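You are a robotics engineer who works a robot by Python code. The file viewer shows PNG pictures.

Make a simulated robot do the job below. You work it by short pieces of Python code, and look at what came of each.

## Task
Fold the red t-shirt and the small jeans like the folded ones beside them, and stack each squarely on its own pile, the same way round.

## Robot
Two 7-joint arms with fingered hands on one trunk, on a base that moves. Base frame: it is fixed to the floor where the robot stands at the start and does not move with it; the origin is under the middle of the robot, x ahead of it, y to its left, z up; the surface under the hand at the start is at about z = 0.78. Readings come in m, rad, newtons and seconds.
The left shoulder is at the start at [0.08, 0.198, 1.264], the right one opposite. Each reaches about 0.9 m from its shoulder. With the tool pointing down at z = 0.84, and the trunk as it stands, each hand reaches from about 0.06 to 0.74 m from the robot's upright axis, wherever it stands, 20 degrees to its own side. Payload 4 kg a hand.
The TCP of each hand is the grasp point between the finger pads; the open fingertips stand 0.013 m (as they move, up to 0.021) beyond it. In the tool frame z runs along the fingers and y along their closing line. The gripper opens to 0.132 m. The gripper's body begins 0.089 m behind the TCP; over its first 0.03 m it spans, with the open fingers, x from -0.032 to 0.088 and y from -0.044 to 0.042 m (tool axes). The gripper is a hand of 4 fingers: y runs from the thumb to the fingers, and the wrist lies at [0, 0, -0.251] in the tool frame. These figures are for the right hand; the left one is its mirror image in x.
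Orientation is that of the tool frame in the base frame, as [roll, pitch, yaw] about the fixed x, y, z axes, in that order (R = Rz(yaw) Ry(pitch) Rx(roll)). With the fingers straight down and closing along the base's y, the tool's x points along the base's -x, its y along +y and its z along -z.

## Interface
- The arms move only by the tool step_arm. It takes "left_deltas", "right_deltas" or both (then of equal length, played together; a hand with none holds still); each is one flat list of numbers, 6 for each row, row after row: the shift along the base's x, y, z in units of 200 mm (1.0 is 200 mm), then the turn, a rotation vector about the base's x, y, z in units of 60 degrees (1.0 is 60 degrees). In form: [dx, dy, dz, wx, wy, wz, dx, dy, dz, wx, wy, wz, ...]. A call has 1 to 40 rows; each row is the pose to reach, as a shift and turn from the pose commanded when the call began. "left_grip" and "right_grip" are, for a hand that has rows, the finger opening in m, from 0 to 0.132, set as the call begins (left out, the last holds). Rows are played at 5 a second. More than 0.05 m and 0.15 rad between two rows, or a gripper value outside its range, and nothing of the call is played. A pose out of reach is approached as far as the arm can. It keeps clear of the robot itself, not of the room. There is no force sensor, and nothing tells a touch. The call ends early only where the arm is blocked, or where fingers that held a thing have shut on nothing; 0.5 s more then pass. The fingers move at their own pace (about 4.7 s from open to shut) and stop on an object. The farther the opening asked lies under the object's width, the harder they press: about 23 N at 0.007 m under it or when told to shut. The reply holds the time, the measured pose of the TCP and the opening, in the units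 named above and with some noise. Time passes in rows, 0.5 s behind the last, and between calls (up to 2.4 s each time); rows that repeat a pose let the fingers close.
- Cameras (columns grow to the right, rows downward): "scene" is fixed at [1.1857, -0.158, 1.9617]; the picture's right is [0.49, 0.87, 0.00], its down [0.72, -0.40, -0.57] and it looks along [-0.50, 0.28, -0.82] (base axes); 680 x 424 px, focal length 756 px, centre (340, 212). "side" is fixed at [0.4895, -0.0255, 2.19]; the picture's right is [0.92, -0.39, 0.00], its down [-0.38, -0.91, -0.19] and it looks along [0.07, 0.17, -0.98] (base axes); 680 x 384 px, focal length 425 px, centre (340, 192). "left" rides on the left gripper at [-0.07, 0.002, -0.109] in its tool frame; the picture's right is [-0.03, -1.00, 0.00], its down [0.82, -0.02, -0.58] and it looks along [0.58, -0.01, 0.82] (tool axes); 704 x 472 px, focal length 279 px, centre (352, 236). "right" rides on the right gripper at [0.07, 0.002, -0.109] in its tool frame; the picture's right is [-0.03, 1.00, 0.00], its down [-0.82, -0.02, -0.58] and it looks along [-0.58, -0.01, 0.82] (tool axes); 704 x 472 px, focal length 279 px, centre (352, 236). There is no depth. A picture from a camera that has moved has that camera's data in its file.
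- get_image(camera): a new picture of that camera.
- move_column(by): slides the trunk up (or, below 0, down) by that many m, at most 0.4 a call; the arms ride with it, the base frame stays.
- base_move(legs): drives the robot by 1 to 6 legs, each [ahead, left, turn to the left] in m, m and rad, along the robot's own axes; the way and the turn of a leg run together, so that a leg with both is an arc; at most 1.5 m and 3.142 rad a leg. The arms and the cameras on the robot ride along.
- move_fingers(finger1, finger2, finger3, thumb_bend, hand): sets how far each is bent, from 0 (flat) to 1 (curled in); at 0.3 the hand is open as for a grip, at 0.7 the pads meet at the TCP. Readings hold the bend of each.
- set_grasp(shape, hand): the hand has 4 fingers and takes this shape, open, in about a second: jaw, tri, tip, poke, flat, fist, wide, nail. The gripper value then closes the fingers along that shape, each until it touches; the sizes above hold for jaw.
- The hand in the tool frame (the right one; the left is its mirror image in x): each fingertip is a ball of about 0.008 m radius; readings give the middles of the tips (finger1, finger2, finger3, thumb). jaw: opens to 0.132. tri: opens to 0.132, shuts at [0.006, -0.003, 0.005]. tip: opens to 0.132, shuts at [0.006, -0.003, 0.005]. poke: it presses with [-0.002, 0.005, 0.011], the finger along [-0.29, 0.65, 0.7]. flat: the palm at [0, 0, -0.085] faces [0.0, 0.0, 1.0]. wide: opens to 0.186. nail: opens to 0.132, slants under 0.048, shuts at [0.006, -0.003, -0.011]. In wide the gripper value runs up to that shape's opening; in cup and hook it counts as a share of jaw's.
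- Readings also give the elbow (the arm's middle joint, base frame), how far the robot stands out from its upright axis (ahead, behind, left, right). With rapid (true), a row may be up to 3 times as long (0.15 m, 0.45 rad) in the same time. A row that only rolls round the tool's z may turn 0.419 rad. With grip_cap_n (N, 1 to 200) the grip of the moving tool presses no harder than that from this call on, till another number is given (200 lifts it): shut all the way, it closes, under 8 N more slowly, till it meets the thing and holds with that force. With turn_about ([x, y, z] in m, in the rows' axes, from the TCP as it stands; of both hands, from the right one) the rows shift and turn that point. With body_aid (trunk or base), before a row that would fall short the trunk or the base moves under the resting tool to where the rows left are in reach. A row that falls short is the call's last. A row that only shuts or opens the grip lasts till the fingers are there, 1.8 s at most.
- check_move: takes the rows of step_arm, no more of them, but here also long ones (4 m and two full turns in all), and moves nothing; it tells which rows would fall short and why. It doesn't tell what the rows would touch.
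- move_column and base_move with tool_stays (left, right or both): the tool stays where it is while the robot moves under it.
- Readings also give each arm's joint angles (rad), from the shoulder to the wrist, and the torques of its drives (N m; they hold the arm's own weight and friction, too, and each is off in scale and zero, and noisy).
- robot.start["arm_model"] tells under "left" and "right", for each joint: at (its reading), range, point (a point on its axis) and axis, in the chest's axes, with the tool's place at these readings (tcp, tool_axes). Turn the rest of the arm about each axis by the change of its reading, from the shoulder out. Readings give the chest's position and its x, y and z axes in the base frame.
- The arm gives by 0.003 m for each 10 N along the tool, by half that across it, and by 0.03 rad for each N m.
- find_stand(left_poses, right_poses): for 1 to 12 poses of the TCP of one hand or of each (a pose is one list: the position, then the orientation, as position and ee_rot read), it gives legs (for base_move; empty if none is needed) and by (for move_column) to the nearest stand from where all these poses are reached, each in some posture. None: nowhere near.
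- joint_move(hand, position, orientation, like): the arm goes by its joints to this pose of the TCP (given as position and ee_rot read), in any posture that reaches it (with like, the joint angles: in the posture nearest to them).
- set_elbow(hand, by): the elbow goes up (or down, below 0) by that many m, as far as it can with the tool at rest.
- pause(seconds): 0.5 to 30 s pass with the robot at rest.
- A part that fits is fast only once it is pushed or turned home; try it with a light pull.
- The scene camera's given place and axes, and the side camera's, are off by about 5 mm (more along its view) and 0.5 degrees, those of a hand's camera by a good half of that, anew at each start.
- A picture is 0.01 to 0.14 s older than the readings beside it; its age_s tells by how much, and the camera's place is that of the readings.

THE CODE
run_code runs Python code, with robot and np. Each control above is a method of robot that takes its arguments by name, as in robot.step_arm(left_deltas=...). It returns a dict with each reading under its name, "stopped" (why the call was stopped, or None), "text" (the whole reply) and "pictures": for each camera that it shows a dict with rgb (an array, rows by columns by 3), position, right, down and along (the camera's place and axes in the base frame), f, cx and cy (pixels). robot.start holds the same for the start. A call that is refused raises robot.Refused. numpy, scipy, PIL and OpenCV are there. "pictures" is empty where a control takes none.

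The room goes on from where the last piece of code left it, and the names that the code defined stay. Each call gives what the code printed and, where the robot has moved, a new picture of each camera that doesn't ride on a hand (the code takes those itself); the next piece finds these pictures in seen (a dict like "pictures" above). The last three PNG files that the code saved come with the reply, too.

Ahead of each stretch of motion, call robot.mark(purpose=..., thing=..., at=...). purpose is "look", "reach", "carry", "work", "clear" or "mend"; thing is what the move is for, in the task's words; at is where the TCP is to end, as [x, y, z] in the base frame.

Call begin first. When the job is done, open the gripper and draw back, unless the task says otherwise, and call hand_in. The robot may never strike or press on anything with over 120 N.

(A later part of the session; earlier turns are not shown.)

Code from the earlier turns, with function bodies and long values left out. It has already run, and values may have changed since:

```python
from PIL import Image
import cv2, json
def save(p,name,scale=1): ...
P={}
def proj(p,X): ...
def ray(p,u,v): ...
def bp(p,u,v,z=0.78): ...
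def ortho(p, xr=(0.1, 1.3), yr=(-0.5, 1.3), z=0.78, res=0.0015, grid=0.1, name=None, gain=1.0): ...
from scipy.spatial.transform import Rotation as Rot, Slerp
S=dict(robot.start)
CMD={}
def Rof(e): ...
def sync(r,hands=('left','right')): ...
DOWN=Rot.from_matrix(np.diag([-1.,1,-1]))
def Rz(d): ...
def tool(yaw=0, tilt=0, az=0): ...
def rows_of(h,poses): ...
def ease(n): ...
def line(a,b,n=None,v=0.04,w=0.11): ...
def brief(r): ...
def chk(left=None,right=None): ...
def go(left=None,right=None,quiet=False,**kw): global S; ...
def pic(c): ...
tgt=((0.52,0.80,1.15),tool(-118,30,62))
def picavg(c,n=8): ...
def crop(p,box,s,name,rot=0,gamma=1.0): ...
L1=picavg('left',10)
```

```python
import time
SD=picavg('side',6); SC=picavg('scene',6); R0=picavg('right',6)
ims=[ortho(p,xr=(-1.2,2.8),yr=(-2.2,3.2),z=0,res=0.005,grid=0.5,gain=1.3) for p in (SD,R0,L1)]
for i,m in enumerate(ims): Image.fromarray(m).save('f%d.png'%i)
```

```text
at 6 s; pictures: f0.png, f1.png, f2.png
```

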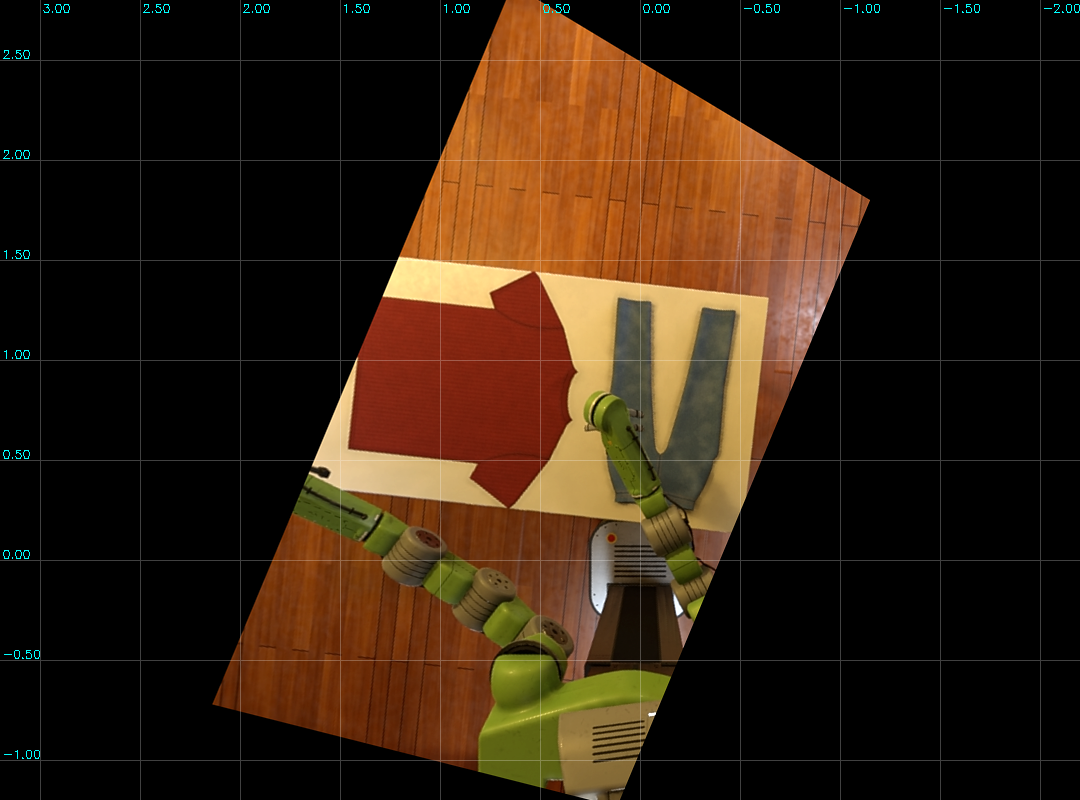

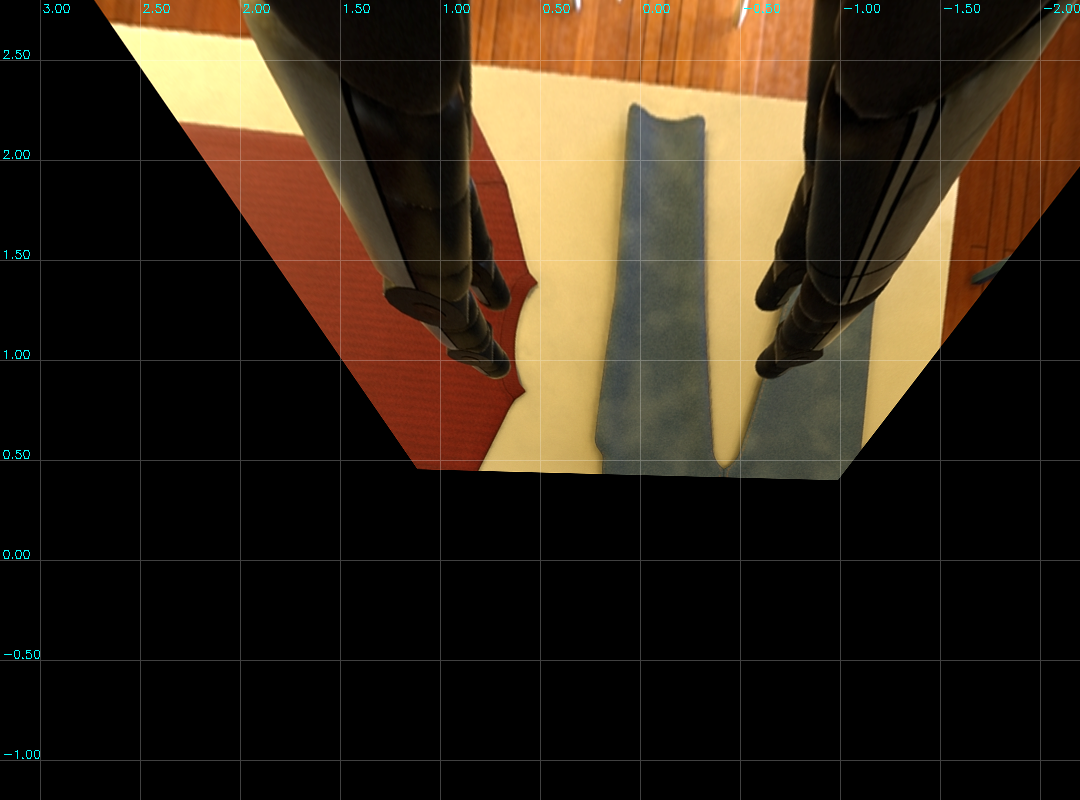

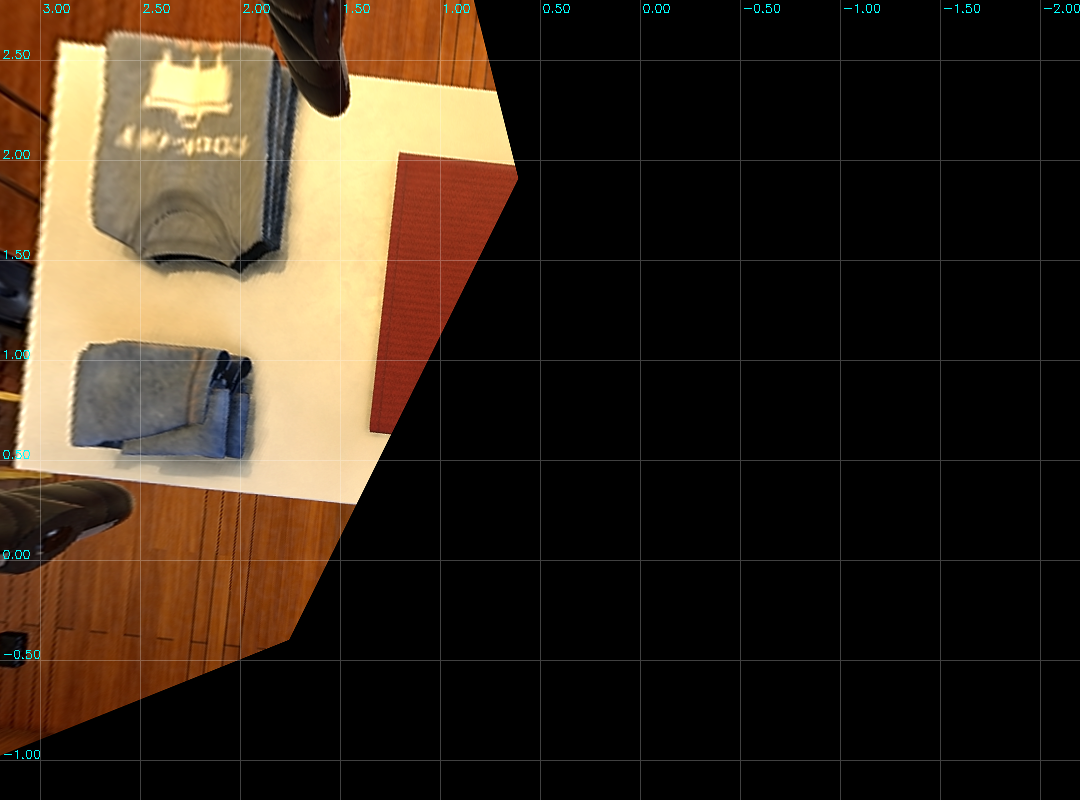

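```python
from scipy.ndimage import map_coordinates
from scipy.optimize import least_squares
TH=np.radians(-5.9)
def uv2xy(u,v): return np.array([u*np.cos(TH)-v*np.sin(TH),u*np.sin(TH)+v*np.cos(TH)])
def xy2uv(x,y): return np.array([x*np.cos(TH)+y*np.sin(TH),-x*np.sin(TH)+y*np.cos(TH)])
def edgepts(p,A,B,z=0.782,n=25,half=None,trim=0.12,kind='red'):
    # subpixel points along the picture of segment A-B
    img=np.asarray(p['rgb']).astype(float); H,W,_=img.shape; out=[]
    for s in np.linspace(trim,1-trim,n):
        X=np.r_[np.array(A)*(1-s)+np.array(B)*s,z]; X2=X+np.r_[(np.array(B)-np.array(A))*0.01,0]
        q,d=proj(p,X); q2,_=proj(p,X2)
        if d<0.05: continue
        t=(q2-q)/np.linalg.norm(q2-q); nn=np.array([-t[1],t[0]])
        h=half or max(5,0.022*p['f']/d)
        ss=np.arange(-h,h+.01,0.25); pts=q[None]+ss[:,None]*nn
        if pts[:,0].min()<1 or pts[:,1].min()<1 or pts[:,0].max()>W-1 or pts[:,1].max()>H-1: continue
        c=np.stack([map_coordinates(img[...,k],[pts[:,1]-.5,pts[:,0]-.5],order=1) for k in range(3)],1)
        g=c[:,1]; rr=c[:,1]/(c[:,0]+1)
        e=sorted([(rr[:4].mean(),g[:4].mean()),(rr[-4:].mean(),g[-4:].mean())])
        if not(e[0][0]<0.42 and e[1][0]>0.7 and e[1][1]>90): continue
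        dg=np.abs(np.gradient(np.convolve(g,np.ones(3)/3,'same')));dg[:3]=0;dg[-3:]=0
        i=dg.argmax(); w=dg[max(0,i-4):i+5]; sc=(w*ss[max(0,i-4):i+5]).sum()/w.sum()
        out.append(q+sc*nn)
    return np.array(out).reshape(-1,2)
V=dict(hn=(0.520,0.930),hf=(1.01,0.879),un=(0.473,0.518),uf=(0.970,0.465),sn=(0.430,0.542),sf=(1.018,0.478),tn=(0.335,0.425),tf=(1.088,0.340),tn2=(0.345,0.405),tf2=(1.08,0.32),shn=(0.488,0.286),shf=(0.908,0.24),cn=(0.598,0.228),cf=(0.785,0.21))
SEG=[('hn','hf'),('hn','un'),('hf','uf'),('un','sn'),('uf','sf'),('sn','tn'),('sf','tf'),('tn2','shn'),('tf2','shf'),('shn','cn'),('shf','cf')]
CAMS={'scene':SC,'side':SD,'L0':P['left'],'L1':L1,'R0':R0}
OBS=[]
for cn,p in CAMS.items():
    for i,(a,b) in enumerate(SEG):
        e=edgepts(p,V[a],V[b],n=40 if i<3 else 14)
        if len(e)>=4: OBS.append((cn,i,e)); 
print([(o[0],o[1],len(o[2])) for o in OBS])
def corr(p,x):
    # x: 3 position + 3 rotation corrections in the camera's own axes
    M=np.stack([p['right'],p['down'],p['along']],1); q=dict(p)
    M=Rot.from_matrix(M).as_matrix()
    M2=M@Rot.from_rotvec(x[3:6]).as_matrix()
    q['position']=np.asarray(p['position'])+M@x[:3]; q['right'],q['down'],q['along']=M2.T
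    return q
def bps(p,e,z):
    e=np.asarray(e,float).reshape(-1,2)
    d=np.asarray(p['along'])[None]+np.outer((e[:,0]-p['cx'])/p['f'],p['right'])+np.outer((e[:,1]-p['cy'])/p['f'],p['down'])
    o=np.asarray(p['position']); return o+d*((z-o[2])/d[:,2])[:,None]
idx={'scene':0,'side':1,'L0':2,'L1':2,'R0':3}
l0=[]
for a,b in SEG:
    d=np.array(V[b])-np.array(V[a]); an=np.arctan2(d[1],d[0])+np.pi/2; l0+=[an,np.array(V[a])@[np.cos(an),np.sin(an)]]
def res(x):
    z=x[0]; C=x[1:25].reshape(4,6); Ls=x[25:].reshape(-1,2); r=[]
    for cn,i,e in OBS:
        X=bps(corr(CAMS[cn],C[idx[cn]]),e,z)
        r+=list((X[:,:2]@[np.cos(Ls[i,0]),np.sin(Ls[i,0])]-Ls[i,1])/0.002)
    for k,s in enumerate([1,1,.6,.6]):
        r+=list(C[k]/(s*np.array([.004,.004,.007,.006,.006,.006])))
    r.append((z-0.783)/0.02)
    return np.array(r)
x0=np.r_[0.783,np.zeros(24),l0]
sol=least_squares(res,x0,loss='soft_l1'); x=sol.x
cov=np.linalg.inv(sol.jac.T@sol.jac)
print('z',x[0],np.sqrt(cov[0,0]),'rms',np.sqrt(np.mean(sol.fun**2))); print(x[1:25].reshape(4,6).round(4))
CC=dict(zip(['scene','side','left','right'],x[1:25].reshape(4,6)))
Ls=x[25:].reshape(-1,2); print(np.degrees(Ls[:,0]).round(2))
def isect(i,j):
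    return np.linalg.solve([[np.cos(Ls[k,0]),np.sin(Ls[k,0])] for k in (i,j)],[Ls[i,1],Ls[j,1]])
for n,(i,j) in dict(hn=(0,1),hf=(0,2),un=(1,3),uf=(2,4),sn=(3,5),sf=(4,6),tn=(5,7),tf=(6,8),shn=(7,9),shf=(8,10)).items(): print(n,isect(i,j).round(4),xy2uv(*isect(i,j)).round(4))
```

```text
[('scene', 0, 7), ('scene', 1, 40), ('scene', 2, 11), ('scene', 3, 12), ('scene', 4, 14), ('scene', 5, 11), ('scene', 7, 14), ('scene', 9, 14), ('scene', 10, 14), ('side', 0, 18), ('side', 1, 40), ('side', 2, 38), ('side', 3, 13), ('side', 4, 8), ('side', 5, 10), ('side', 6, 14), ('side', 7, 14), ('side', 8, 14), ('side', 9, 14), ('side', 10, 14), ('L0', 3, 14), ('L0', 5, 14), ('L0', 7, 14), ('L1', 0, 40), ('L1', 2, 19), ('R0', 8, 4), ('R0', 9, 12), ('R0', 10, 14)]
z 0.7831660804009165 0.0035989656467123325 rms 0.37509166353461637
[[-0.0019  0.005  -0.0144 -0.0003  0.0026  0.0013]
 [-0.0025 -0.0007  0.0039 -0.0015 -0.0059  0.0006]
 [ 0.0027 -0.0007  0.0002  0.0011  0.0022  0.0015]
 [ 0.0026  0.0015 -0.0017 -0.0007  0.0015  0.0011]]
[ 83.85  -6.21  -6.1  239.85 109.76 -38.19  25.73  51.7  -64.32  63.44
 -75.99]
hn [0.5215 0.9319] [0.423  0.9806]
hf [1.0156 0.8787] [0.9199 0.9785]
un [0.4762 0.5154] [0.4207 0.5616]
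uf [0.9709 0.4609] [0.9184 0.5582]
sn [0.4297 0.5424] [0.3716 0.5837]
sf [1.0211 0.4789] [0.9665 0.5813]
tn [0.3273 0.4123] [0.2832 0.4438]
tf [1.0937 0.3283] [1.0541 0.439 ]
shn [0.4872 0.2861] [0.4552 0.3346]
shf [0.9088 0.2394] [0.8794 0.3316]
at 6 s; pictures: none, as the robot has not moved
```

```python
TH=np.radians(-6.15)
def cam(c,n=4): return corr(picavg(c,n),CC[c])
def orthoT(p,ur=(0.2,1.15),vr=(-0.4,1.1),z=0.785,res=0.0012,grid=0.05,name=None,gamma=0.8,marks=()):
    us=np.arange(ur[1],ur[0],-res); vs=np.arange(vr[1],vr[0],-res)
    U,Vv=np.meshgrid(us,vs,indexing='ij'); X,Y=uv2xy(U,Vv)
    uv,zz=proj(p,np.stack([X,Y,np.full_like(X,z)],-1)); uv[zz<0.01]=-100
    src=(255*(np.clip(np.asarray(p['rgb']).astype(np.float32),0,255)/255)**gamma)
    im=np.clip(cv2.remap(src,(uv[...,0]-0.5).astype(np.float32),(uv[...,1]-0.5).astype(np.float32),cv2.INTER_CUBIC),0,255).astype(np.uint8).copy()
    if grid:
        ov=im.copy(); gu=np.arange(np.ceil(ur[0]/grid)*grid,ur[1],grid); gv=np.arange(np.ceil(vr[0]/grid)*grid,vr[1],grid)
        for x in gu: r=int(round((ur[1]-x)/res)); cv2.line(ov,(0,r),(im.shape[1],r),(255,255,255),1)
        for y in gv: c=int(round((vr[1]-y)/res)); cv2.line(ov,(c,0),(c,im.shape[0]),(255,255,255),1)
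        im=cv2.addWeighted(ov,0.22,im,0.78,0)
        for x in gu: r=int(round((ur[1]-x)/res)); cv2.putText(im,'%.2f'%x,(2,r-2),0,0.38,(0,255,255),1)
        for y in gv: c=int(round((vr[1]-y)/res)); cv2.putText(im,'%.2f'%y,(c+2,12),0,0.38,(0,255,255),1)
    for m in marks: cv2.drawMarker(im,(int(round((vr[1]-m[1])/res)),int(round((ur[1]-m[0])/res))),(0,255,0),cv2.MARKER_CROSS,10,1)
    if name: Image.fromarray(im).save(name)
    return im
SDc=corr(SD,CC['side']); SCc=corr(SC,CC['scene']); L1c=corr(L1,CC['left']); R0c=corr(R0,CC['right'])
a=orthoT(SDc,vr=(-0.35,0.3),ur=(0.25,1.1),res=0.001); b=orthoT(SCc,vr=(-0.35,0.3),ur=(0.25,1.1),res=0.001)
Image.fromarray(np.hstack([a,b])).save('o1.png')
orthoT(SDc,vr=(0.2,1.1),ur=(0.25,1.1),res=0.001,name='o2.png')
# heights of the piles from upright corners seen in L1
def px1(x,y): return (485-x/9,225-y/9)
def px2(x,y): return (355-x/7,250-y/7)
def height(p,top,bot,zb=0.783):
    B=bp(p,*bot,zb); d=ray(p,*top); o=p['position']; t=np.linalg.norm(B[:2]-o[:2])/np.linalg.norm(d[:2]); T=o+t*d
    return xy2uv(*B[:2]).round(3),xy2uv(*T[:2]).round(3),round(T[2],3)
print(height(L1c,px2(478,545),px2(497,608)),height(L1c,px2(1150,356),px2(1140,445)),height(L1c,px2(275,492),px2(282,528)))
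print(height(L1c,px1(268,690),px1(292,852)),height(L1c,px1(1030,525),px1(1030,680)))
```

```text
(array([0.725, 1.174]), array([0.718, 1.179]), np.float64(0.807)) (array([1.009, 1.172]), array([1.006, 1.177]), np.float64(0.821)) (array([0.677, 1.237]), array([0.674, 1.239]), np.float64(0.798))
(array([0.351, 1.202]), array([0.352, 1.202]), np.float64(0.829)) (array([0.521, 1.199]), array([0.521, 1.199]), np.float64(0.83))
at 6 s; pictures: o1.png, o2.png
```

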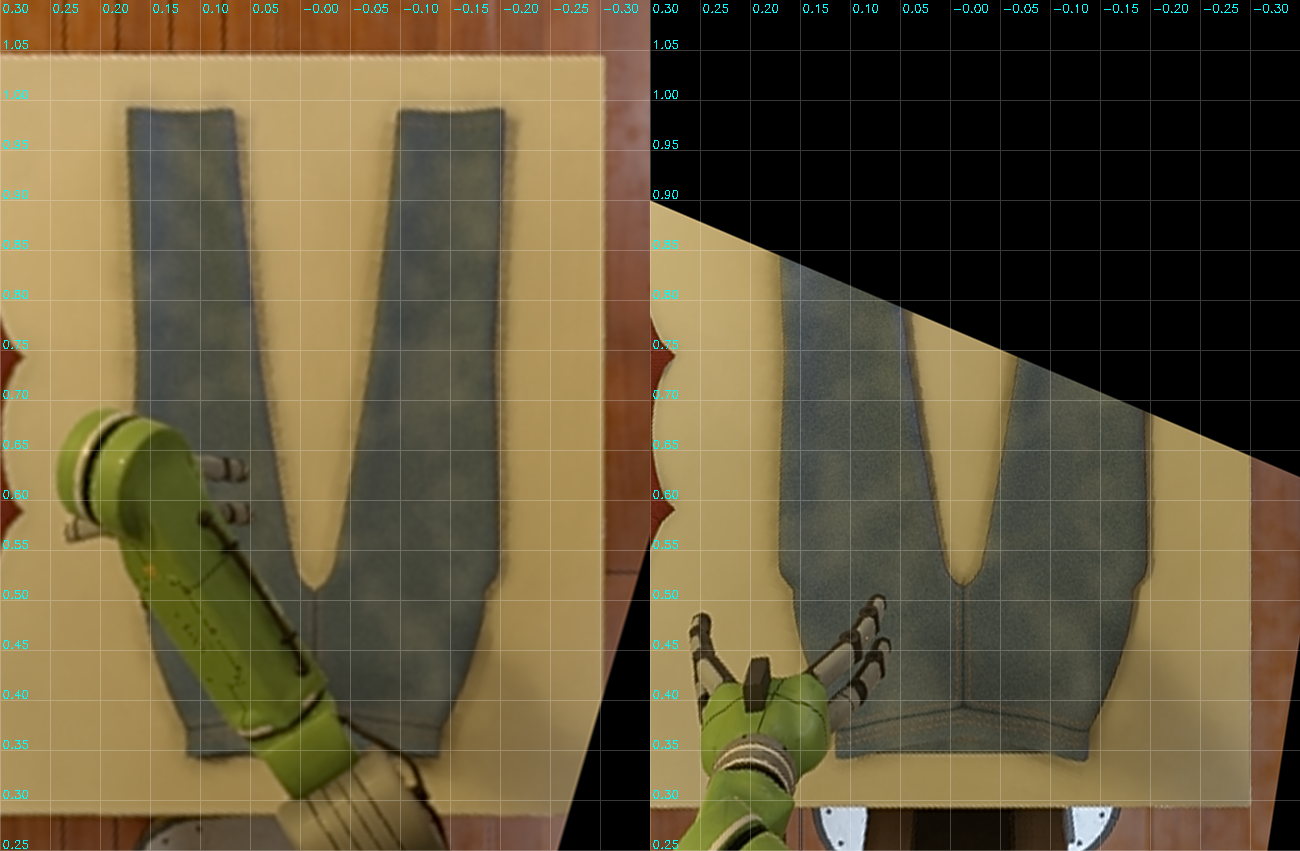

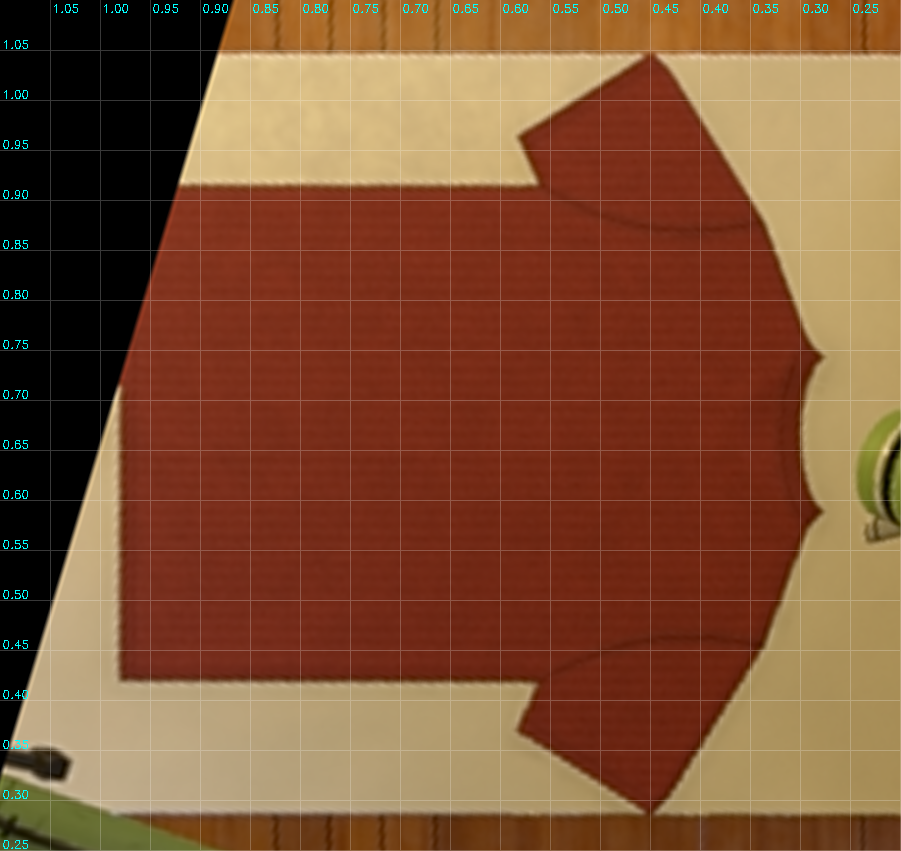

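```python
a=orthoT(L1c,vr=(1.1,1.6),ur=(0.25,1.1),res=0.001,z=0.835); b=orthoT(L1c,vr=(1.1,1.6),ur=(0.25,1.1),res=0.001,z=0.815)
Image.fromarray(np.hstack([a,b])).save('o1.png')
crop(R0,(200,0,480,380),3,'c1.png',180,0.7)
AM=robot.start['arm_model']
def fk(h,q,pts=False):
    m=AM[h]; R=np.eye(3); t=np.zeros(3); Pp=[];Ax=[]
    for i in range(7):
        a=np.array(m['axis'][i]); a=a/np.linalg.norm(a); p=np.array(m['point'][i])
        Pp.append(R@p+t); Ax.append(R@a)
        Ri=Rot.from_rotvec(a*(q[i]-m['at'][i])).as_matrix()
        t=R@(p-Ri@p)+t; R=R@Ri
    T=R@np.array(m['tcp'])+t; Rt=R@np.array(m['tool_axes']).T
    return (T,Rt,np.array(Pp),np.array(Ax)) if pts else (T,Rt)
def ik(h,p,R,q0,it=150):
    q=np.array(q0,float); rg=np.array(AM[h]['range'])
    for _ in range(it):
        T,Rt,Pp,Ax=fk(h,q,True)
        e=np.r_[p-T,0.25*Rot.from_matrix(R@Rt.T).as_rotvec()]
        if np.linalg.norm(e)<3e-4: break
        J=np.vstack([np.cross(Ax,T-Pp).T,0.25*Ax.T])
        w=np.ones(7)
        for k in range(2):
            Jw=J*w; dq=w*(Jw.T@np.linalg.solve(Jw@Jw.T+1e-4*np.eye(6),e))
            w=np.where(((q+dq<rg[:,0]+.02)&(dq<0))|((q+dq>rg[:,1]-.02)&(dq>0)),0.0,w)
        dq*=min(1,0.2/(np.abs(dq).max()+1e-9)); q=np.clip(q+dq,rg[:,0]+.02,rg[:,1]-.02)
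    return q,np.linalg.norm(e)
def sim(h,poses,base,q0,cz=1.2635,show=True):
    # poses in the world; base=(x,y,heading)
    Rb=Rot.from_euler('z',base[2]); q=np.array(q0,float); out=[]
    for p,R in poses:
        pl=Rb.inv().apply(np.asarray(p)-[base[0],base[1],cz])-[0.005,0.005,0]
        q,e=ik(h,pl,(Rb.inv()*R).as_matrix(),q); out.append((q.copy(),e))
    if show:
        Q=np.array([o[0] for o in out]); E=np.array([o[1] for o in out])
        print(h,'maxerr %.3f at %d/%d'%(E.max(),E.argmax(),len(E)),'end',q.round(2),'maxstep %.2f'%(np.abs(np.diff(Q,axis=0)).max() if len(Q)>1 else 0))
    return out[-1][0]
for h in('left','right'):
    T,Rt=fk(h,S[h+'_joint angles']); print(T+S['chest position'],S[h+'_position'],Rot.from_matrix(Rt).as_euler('xyz'))
```

```text
[0.51591463 0.79750027 1.15653507] [0.5189, 0.7988, 1.1501] [ 3.13538372 -0.52936151  1.08503201]
[0.59054769 0.06214599 0.98102964] [0.5925, 0.0634, 0.9785] [ 3.13982974e+00  2.53317719e-03 -3.14148546e+00]
at 6 s; pictures: o1.png, c1.png
```

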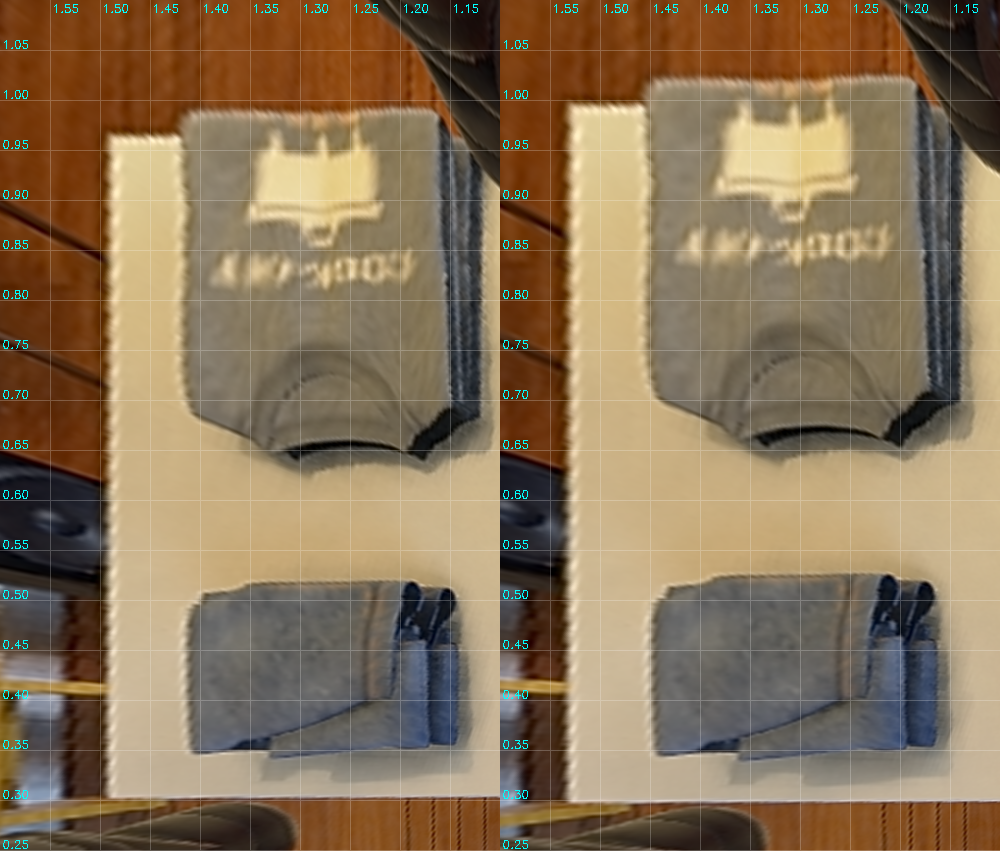

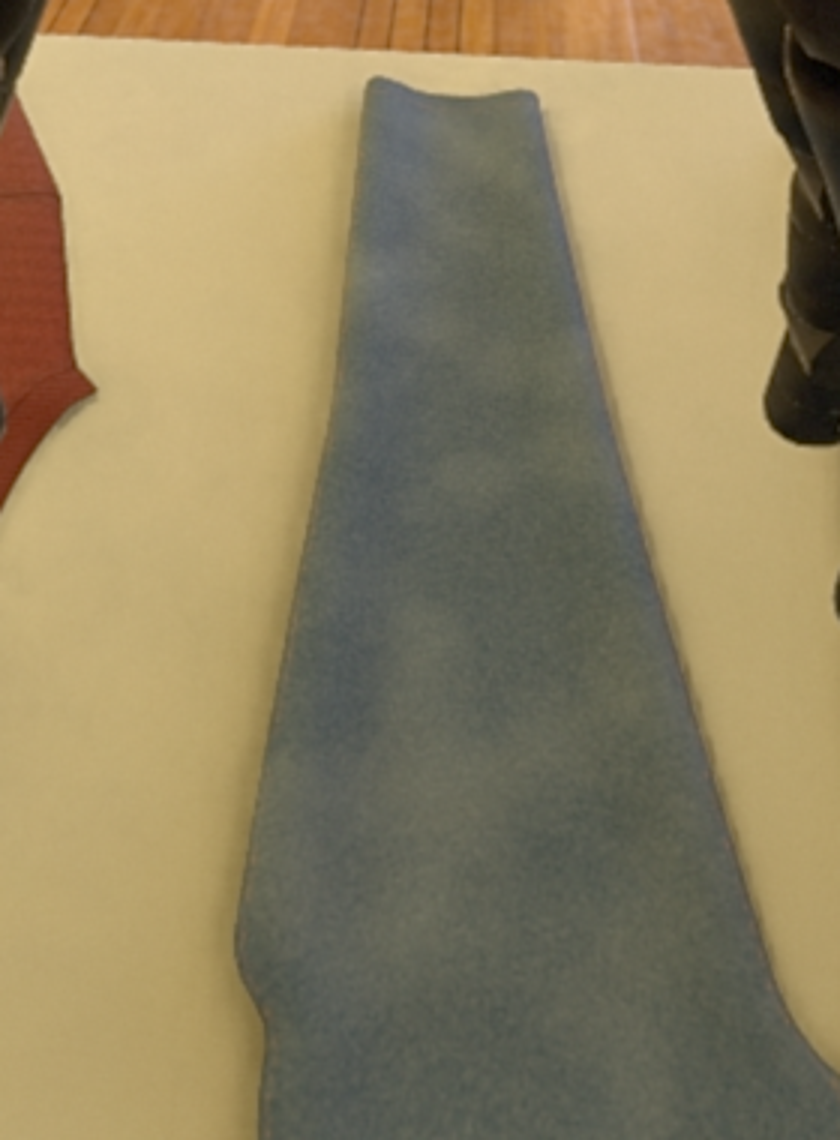

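```python
THd=np.degrees(TH)
def W(u,v,z): return np.r_[uv2xy(u,v),z]
def TT(yaw=0,tilt=0,az=0): return tool(yaw+THd,tilt,az+THd)   # angles in table axes
def stand(u,v,hd): return np.r_[uv2xy(u,v),np.radians(hd)+TH]
def rel(base,F,Lt,z,yaw=0,tilt=0,az=0):
    Rb=Rot.from_euler('z',base[2]); return (Rb.apply([F,Lt,0])+[base[0],base[1],z],Rb*tool(yaw,tilt,az))
B0=np.array([0,0,0.])
qL=S['left_joint angles']; qR=S['right_joint angles']
for yl,yr in [(90,90),(-90,-90)]:
  for dv,cz in [(-0.56,1.2635),(-0.56,1.18),(-0.52,1.2635),(-0.52,1.18)]:
    print('--',yl,dv,cz)
    B=stand(0.67,dv,90)
    for h,q,ug,hw,y in (('left',qL,0.41,0.147,yl),('right',qR,0.93,0.186,yr)):
        sg=1 if h=='left' else -1
        y0=0 if h=='right' or y>0 else -90
        q=sim(h,line(CMD[h],rel(B0,0.45,0.27*sg,1.0,y0)),B0,q,show=False)
        a=rel(B,0.45,0.27*sg,1.0-(1.2635-cz),y0)
        g=(W(ug,-0.014+hw-0.012,0.80),TT(90+y))
        m=(W(ug,-0.014,0.90),TT(90+y,15,90)); e=(W(ug,-0.014-hw+0.03,0.82),TT(90+y,40,90))
        q=sim(h,line(a,g),B,q,cz); q=sim(h,line(g,m)+line(m,e),B,q,cz)
```

```text
-- 90 -0.56 1.2635
left maxerr 0.074 at 16/17 end [ 0.2   1.48 -0.43  0.05  0.54 -1.22  2.98] maxstep 1.28
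left maxerr 0.288 at 9/10 end [ 0.41  1.5  -0.43  0.05  0.82 -1.59  2.94] maxstep 0.10
right maxerr 0.036 at 0/17 end [ 0.1   1.13 -0.15  0.45  2.64  1.65 -0.6 ] maxstep 0.45
right maxerr 0.030 at 11/12 end [ 0.2  -0.38 -0.23  2.55  2.72  1.56 -0.63] maxstep 0.59
-- 90 -0.56 1.18
left maxerr 0.110 at 14/17 end [ 0.22  1.59 -0.43  0.08  0.63 -1.42  2.98] maxstep 1.37
left maxerr 0.305 at 9/10 end [ 0.44  1.59 -0.43  0.08  0.96 -1.81  2.98] maxstep 0.13
right maxerr 0.037 at 0/17 end [ 0.1   1.3  -0.16  0.41  2.55  1.86 -0.69] maxstep 0.31
right maxerr 0.000 at 2/12 end [ 0.42 -0.61  0.3   2.48  2.83  1.84 -0.93] maxstep 0.30
-- 90 -0.52 1.2635
left maxerr 0.105 at 16/17 end [ 0.25  0.48  0.84  0.05  0.66 -1.49  2.98] maxstep 0.24
left maxerr 0.103 at 0/10 end [ 0.41 -1.13  0.93  1.86  0.64 -1.2   2.98] maxstep 0.73
right maxerr 0.036 at 0/17 end [ 0.11  0.94  0.19  0.3   2.61  1.73 -0.64] maxstep 0.12
right maxerr 0.060 at 11/12 end [ 0.3  -0.6  -0.07  2.55  2.82  1.48 -0.71] maxstep 0.99
-- 90 -0.52 1.18
left maxerr 0.127 at 16/17 end [ 0.27  0.18  1.33  0.05  0.7  -1.61  2.98] maxstep 0.19
left maxerr 0.159 at 3/10 end [ 0.54 -1.13  0.93  2.08  0.85 -1.48  2.98] maxstep 1.28
right maxerr 0.038 at 0/17 end [ 0.11  0.82  0.52  0.31  2.46  2.03 -0.79] maxstep 0.10
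right maxerr 0.011 at 11/12 end [ 0.47 -0.74  0.33  2.55  2.82  1.84 -0.97] maxstep 0.48
-- -90 -0.56 1.2635
left maxerr 0.036 at 0/9 end [ 0.1   0.97  0.05  0.46  0.56 -1.79  0.46] maxstep 0.27
left maxerr 0.000 at 6/10 end [ 0.31 -0.67  0.43  2.1   0.61 -1.41  0.08] maxstep 0.27
right maxerr 0.036 at 0/17 end [ 0.1   1.14 -0.15  0.45  2.64  1.65  2.54] maxstep 0.33
right maxerr 0.030 at 11/12 end [ 0.2  -0.38 -0.23  2.55  2.72  1.56  2.51] maxstep 0.58
-- -90 -0.56 1.18
left maxerr 0.038 at 0/8 end [ 0.1   0.85  0.3   0.58  0.75 -2.16  0.65] maxstep 0.28
left maxerr 0.000 at 1/10 end [ 0.31 -0.63  0.52  2.26  0.76 -1.79  0.3 ] maxstep 0.30
right maxerr 0.037 at 0/17 end [ 0.1   1.3  -0.16  0.41  2.55  1.86  2.45] maxstep 0.21
right maxerr 0.000 at 2/12 end [ 0.42 -0.61  0.3   2.48  2.83  1.84  2.21] maxstep 0.30
-- -90 -0.52 1.2635
left maxerr 0.035 at 0/8 end [ 0.11  0.6   0.37  0.67  0.68 -2.03  0.57] maxstep 0.28
left maxerr 0.000 at 0/10 end [ 0.39 -0.81  0.43  2.17  0.65 -1.36 -0.03] maxstep 0.29
right maxerr 0.036 at 0/17 end [ 0.11  1.01 -0.09  0.59  2.56  1.84  2.45] maxstep 0.21
right maxerr 0.055 at 10/12 end [ 0.23 -0.51 -0.25  2.55  2.75  1.49  2.51] maxstep 0.31
-- -90 -0.52 1.18
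left maxerr 0.037 at 0/7 end [ 0.11  0.57  0.56  0.71  0.87 -2.35  0.77] maxstep 0.27
left maxerr 0.000 at 5/10 end [ 0.39 -0.73  0.46  2.39  0.79 -1.76  0.22] maxstep 0.32
right maxerr 0.038 at 0/17 end [0.11 0.94 0.06 0.79 2.33 2.25 2.23] maxstep 0.18
right maxerr 0.015 at 11/12 end [ 0.43 -0.72  0.33  2.55  2.77  1.87  2.19] maxstep 0.36
at 6 s; pictures: none, as the robot has not moved
```

```python
tl=rel(B0,0.56,0.26,0.98,-90); tr=rel(B0,0.56,-0.26,0.98,-90)
pl=line(CMD['left'],tl,n=20); pr=line(CMD['right'],tr,n=20)
r=chk(pl,pr)
if 'fall short' not in r['text']:
    robot.mark(purpose='reach',thing='small jeans',at=list(tr[0]))
    t0=time.time(); r=go(pl,pr,left_grip=0.05); print('wall',time.time()-t0)
    print(r['left_fingertips'],r['left_bend'],r['left_joint torques'],r['right_joint torques'])
    Rr=cam('right'); Ll=cam('left'); save(Rr,'right.png',1.5); save(Ll,'left.png',1.5)
    ortho(Rr,xr=(-1.0,2.0),yr=(-2.6,0.4),z=0,res=0.004,grid=0.5,gain=1.3,name='f0.png')
```

```text
every row is in reach
left fingertips at the last pose, as now bent (base frame): [[0.633, 0.241, 0.976], [0.633, 0.277, 0.976], [0.485, 0.277, 0.976], [0.485, 0.241, 0.976]]
right fingertips at the last pose, as now bent (base frame): [[0.633, -0.243, 0.976], [0.633, -0.279, 0.976], [0.485, -0.279, 0.976], [0.485, -0.243, 0.976]]
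time 10.8 | stopped None
left_position [0.5587, 0.2592, 0.9814] | left_ee_rot [3.14, 0.003, 1.566] | left_grip_width 0.0494
left_joint angles [0.131, 0.127, 1.567, 0.271, 1.045, -2.571, 0.908]
right_position [0.5587, -0.2606, 0.9805] | right_ee_rot [-3.14, 0.0, 1.571] | right_grip_width 0.1318
right_joint angles [0.133, 0.145, 1.368, 0.552, 1.838, 2.869, 1.705]
robot x, y, heading [-0.0017, -0.0034, 0.004] | chest position [0.0035, 0.0001, 1.2606]
wall 6.052354335784912
[[-0.0176, 0.0334, 0.0048], [0.0177, 0.0336, 0.0048], [0.0184, -0.0333, 0.0047], [-0.0175, -0.0335, 0.0049]] [0.55, 0.55, 0.55, 0.55] [0.57, 12.08, 13.9, 6.49, -0.12, 0.01, 0.04] [0.11, 17.01, 12.08, 5.16, 0.31, -0.11, 0.2]
at 11 s; pictures: scene, side, right.png, left.png, f0.png
```

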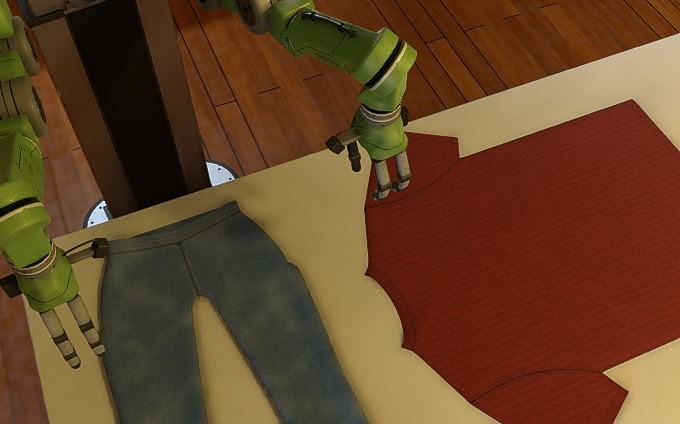

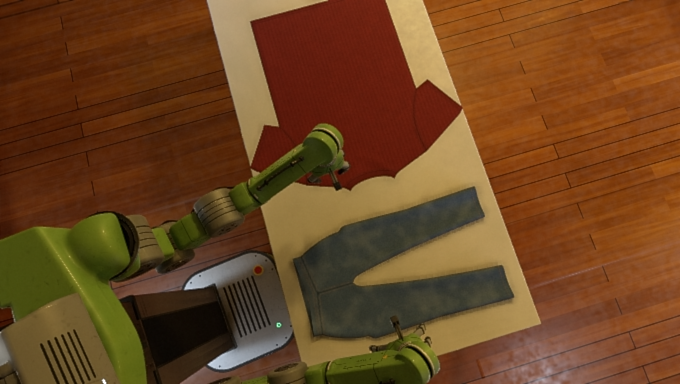

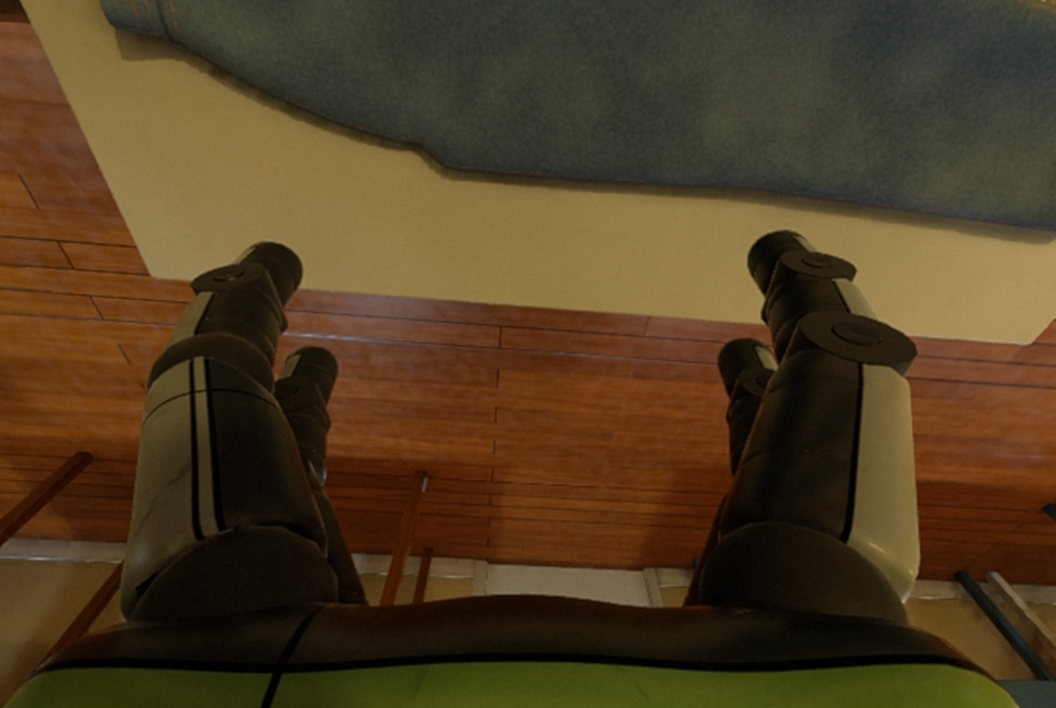

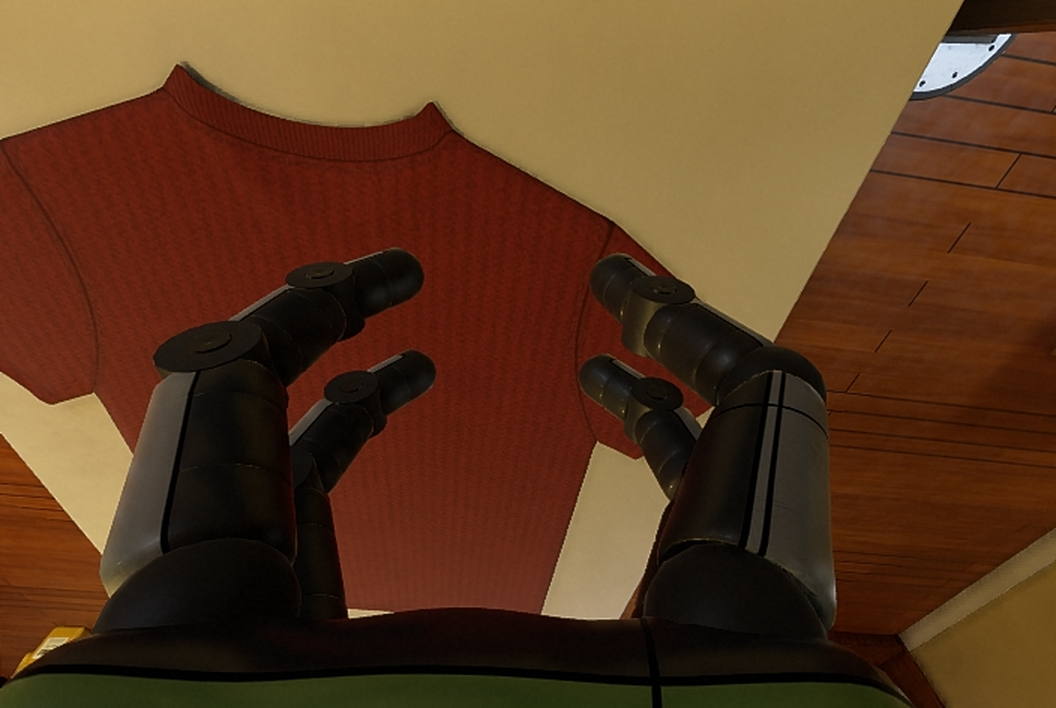

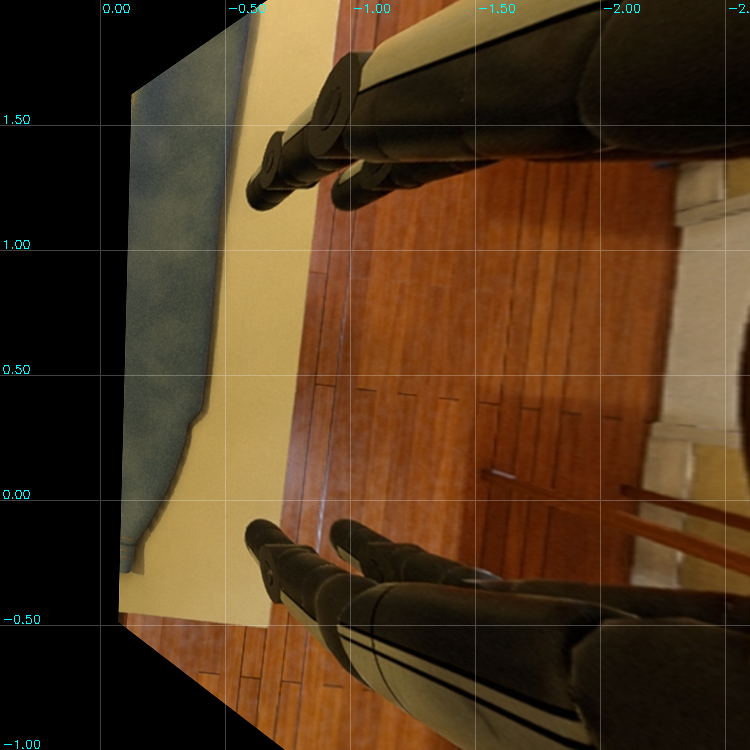

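```python
def drive(legs,**kw):
    global S
    r=robot.base_move(legs=[[float(x) for x in l] for l in legs],**kw); S=r; sync(r); brief(r); 
    if r['stopped']: print(r['text'][:800])
    return r
robot.mark(purpose='reach',thing='small jeans',at=[0.93,-0.1,0.98])
r=drive([[-0.06,-0.42,0],[0,-0.36*0.6,0.6]])
Rr=cam('right'); save(Rr,'right.png',1.5)
```

```text
time 15.7 | stopped None
left_position [0.3245, -0.1016, 0.9812] | left_ee_rot [3.142, 0.002, 2.156] | left_grip_width 0.0494
left_joint angles [0.131, 0.127, 1.564, 0.272, 1.044, -2.571, 0.906]
right_position [0.6134, -0.5343, 0.9803] | right_ee_rot [-3.14, -0.002, 2.161] | right_grip_width 0.1318
right_joint angles [0.133, 0.145, 1.368, 0.552, 1.838, 2.869, 1.703]
robot x, y, heading [0.0036, -0.6271, 0.588] | chest position [0.0068, -0.6258, 1.2606]
at 16 s; pictures: scene, side, right.png
```

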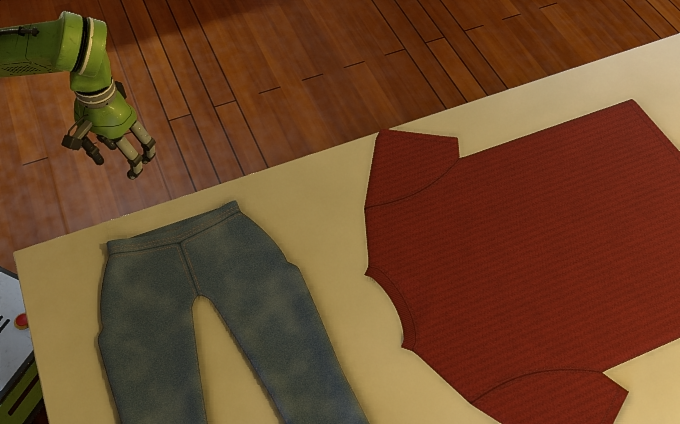

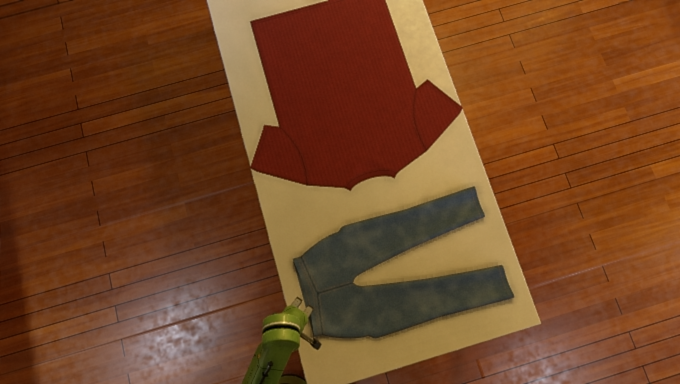

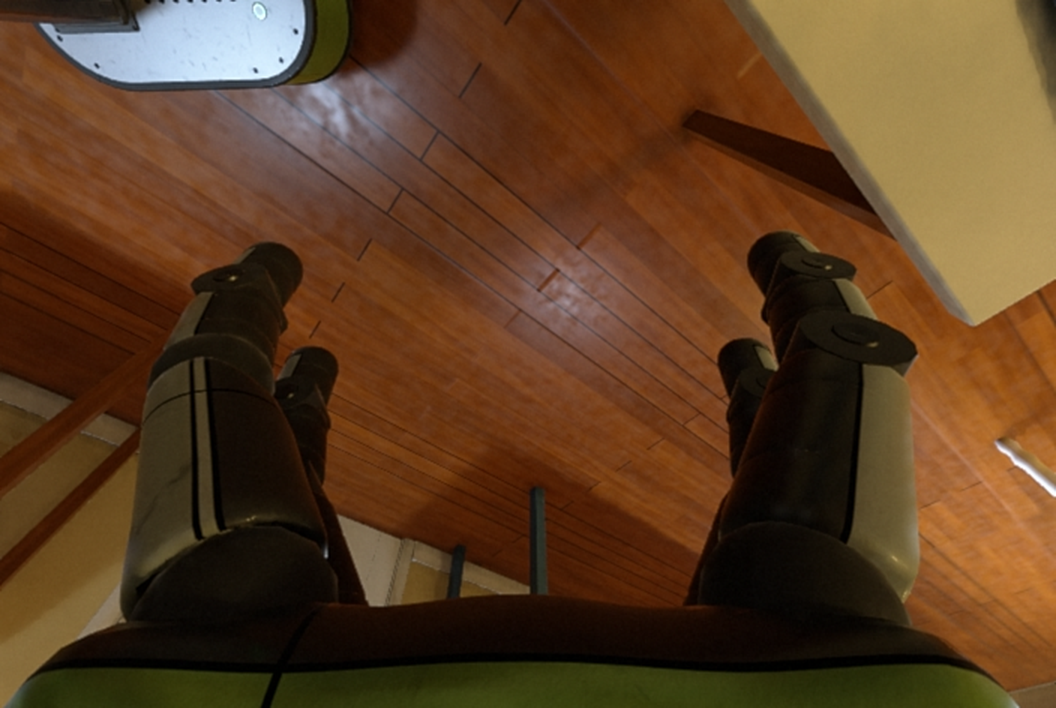

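```python
for q in [(683,126),(696,110),(688,130)]: print('foot',xy2uv(*bp(Rr,q[0]/1.5,q[1]/1.5,0)[:2]))
print('corner',xy2uv(*bp(Rr,975/1.5,322/1.5,0.78)[:2]))
b=S['robot x, y, heading']
def torob(X): return Rot.from_euler('z',-b[2]).apply(X-[b[0],b[1],0]).round(3)
for z in (0.05,0.2,0.25,0.3):
    print(z,[torob(bp(Rr,q[0]/1.5,q[1]/1.5,z))[:2] for q in [(352,10),(313,10),(200,90),(40,25),(135,10)]])
crop(Rr,(430,0,704,240),4,'c1.png',0,0.6)
SD=cam('side',6); SC=cam('scene',6)
orthoT(SD,vr=(-0.35,0.3),ur=(0.25,1.1),res=0.001,name='o1.png')
```

```text
foot [ 0.98716931 -0.28706219]
foot [ 0.98495127 -0.24795677]
foot [ 1.0027292  -0.28518277]
corner [ 1.04568807 -0.31510735]
0.05 [array([ 0.227, -0.109]), array([ 0.152, -0.107]), array([-0.127, -0.23 ]), array([-0.389, -0.116]), array([-0.19 , -0.098])]
0.2 [array([ 0.276, -0.121]), array([ 0.211, -0.119]), array([-0.028, -0.225]), array([-0.252, -0.127]), array([-0.082, -0.112])]
0.25 [array([ 0.292, -0.125]), array([ 0.231, -0.123]), array([ 0.005, -0.223]), array([-0.206, -0.131]), array([-0.046, -0.116])]
0.3 [array([ 0.308, -0.129]), array([ 0.251, -0.127]), array([ 0.038, -0.221]), array([-0.16 , -0.134]), array([-0.009, -0.121])]
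at 16 s; pictures: c1.png, o1.png
```

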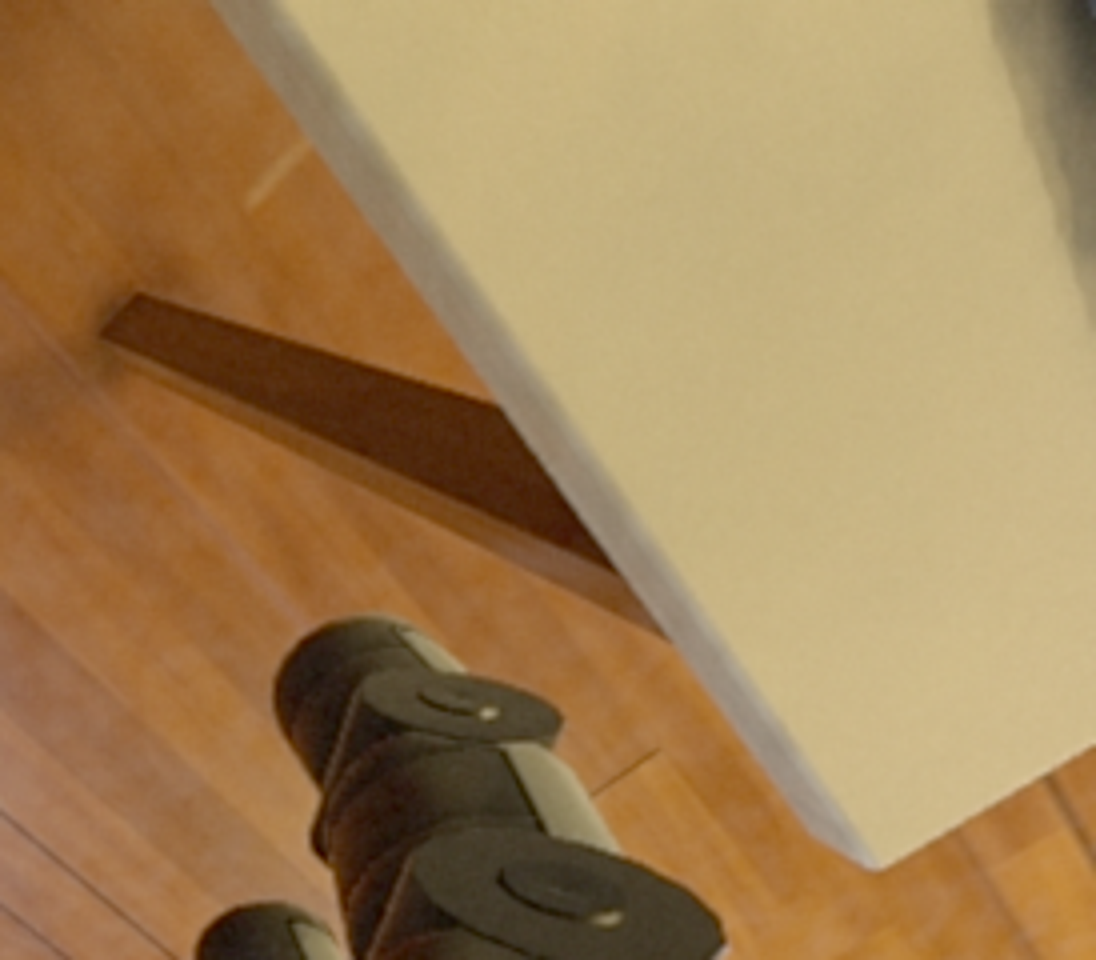

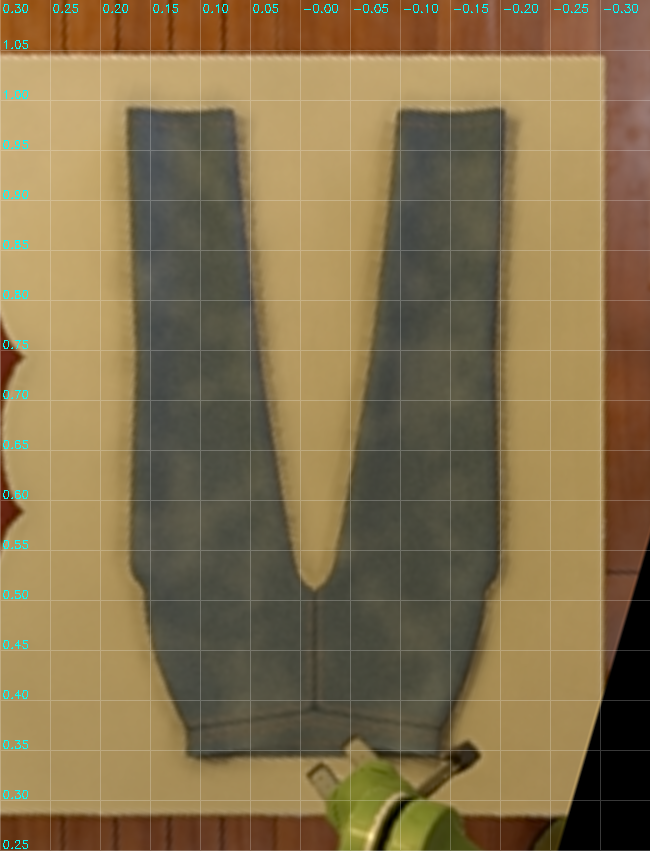

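```python
def leg(a,b):
    d=Rot.from_euler('z',-a[2]).apply([b[0]-a[0],b[1]-a[1],0])[:2]; th=(b[2]-a[2]+np.pi)%(2*np.pi)-np.pi
    if abs(th)<1e-6: return [d[0],d[1],0]
    Vm=np.array([[np.sin(th),-(1-np.cos(th))],[1-np.cos(th),np.sin(th)]])/th
    return list(np.linalg.solve(Vm,d))+[th]
def legs_to(*wps):
    a=np.array(S['robot x, y, heading']); out=[]
    for w in wps: out.append(leg(a,w)); a=w
    return out
lg=legs_to(stand(0.667,-0.62,90),stand(0.667,-0.54,90)); print(np.round(lg,3))
robot.mark(purpose='reach',thing='small jeans',at=list(W(0.93,0.02,0.98)))
r=drive(lg)
print(xy2uv(*r['robot x, y, heading'][:2]))
Rr=cam('right'); Ll=cam('left'); SD=cam('side'); SC=cam('scene')
a=orthoT(Rr,vr=(-0.35,0.35),ur=(0.25,1.1),res=0.001); b=orthoT(Ll,vr=(-0.35,0.35),ur=(0.25,1.1),res=0.001)
Image.fromarray(np.hstack([a,b])).save('o1.png')
```

```text
[[ 0.264 -0.556  0.875]
 [ 0.08   0.     0.   ]]
time 20.5 | stopped None
left_position [0.4142, -0.0173, 0.9808] | left_ee_rot [3.142, 0.004, 3.009] | left_grip_width 0.0494
left_joint angles [0.131, 0.126, 1.569, 0.272, 1.045, -2.571, 0.908]
right_position [0.9301, -0.0842, 0.9799] | right_ee_rot [-3.14, 0.0, 3.014] | right_grip_width 0.1318
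right_joint angles [0.133, 0.141, 1.372, 0.55, 1.838, 2.871, 1.703]
robot x, y, heading [0.5992, -0.6064, 1.442] | chest position [0.6003, -0.6006, 1.2605]
[ 0.6607162  -0.53871672]
at 20 s; pictures: scene, side, o1.png
```

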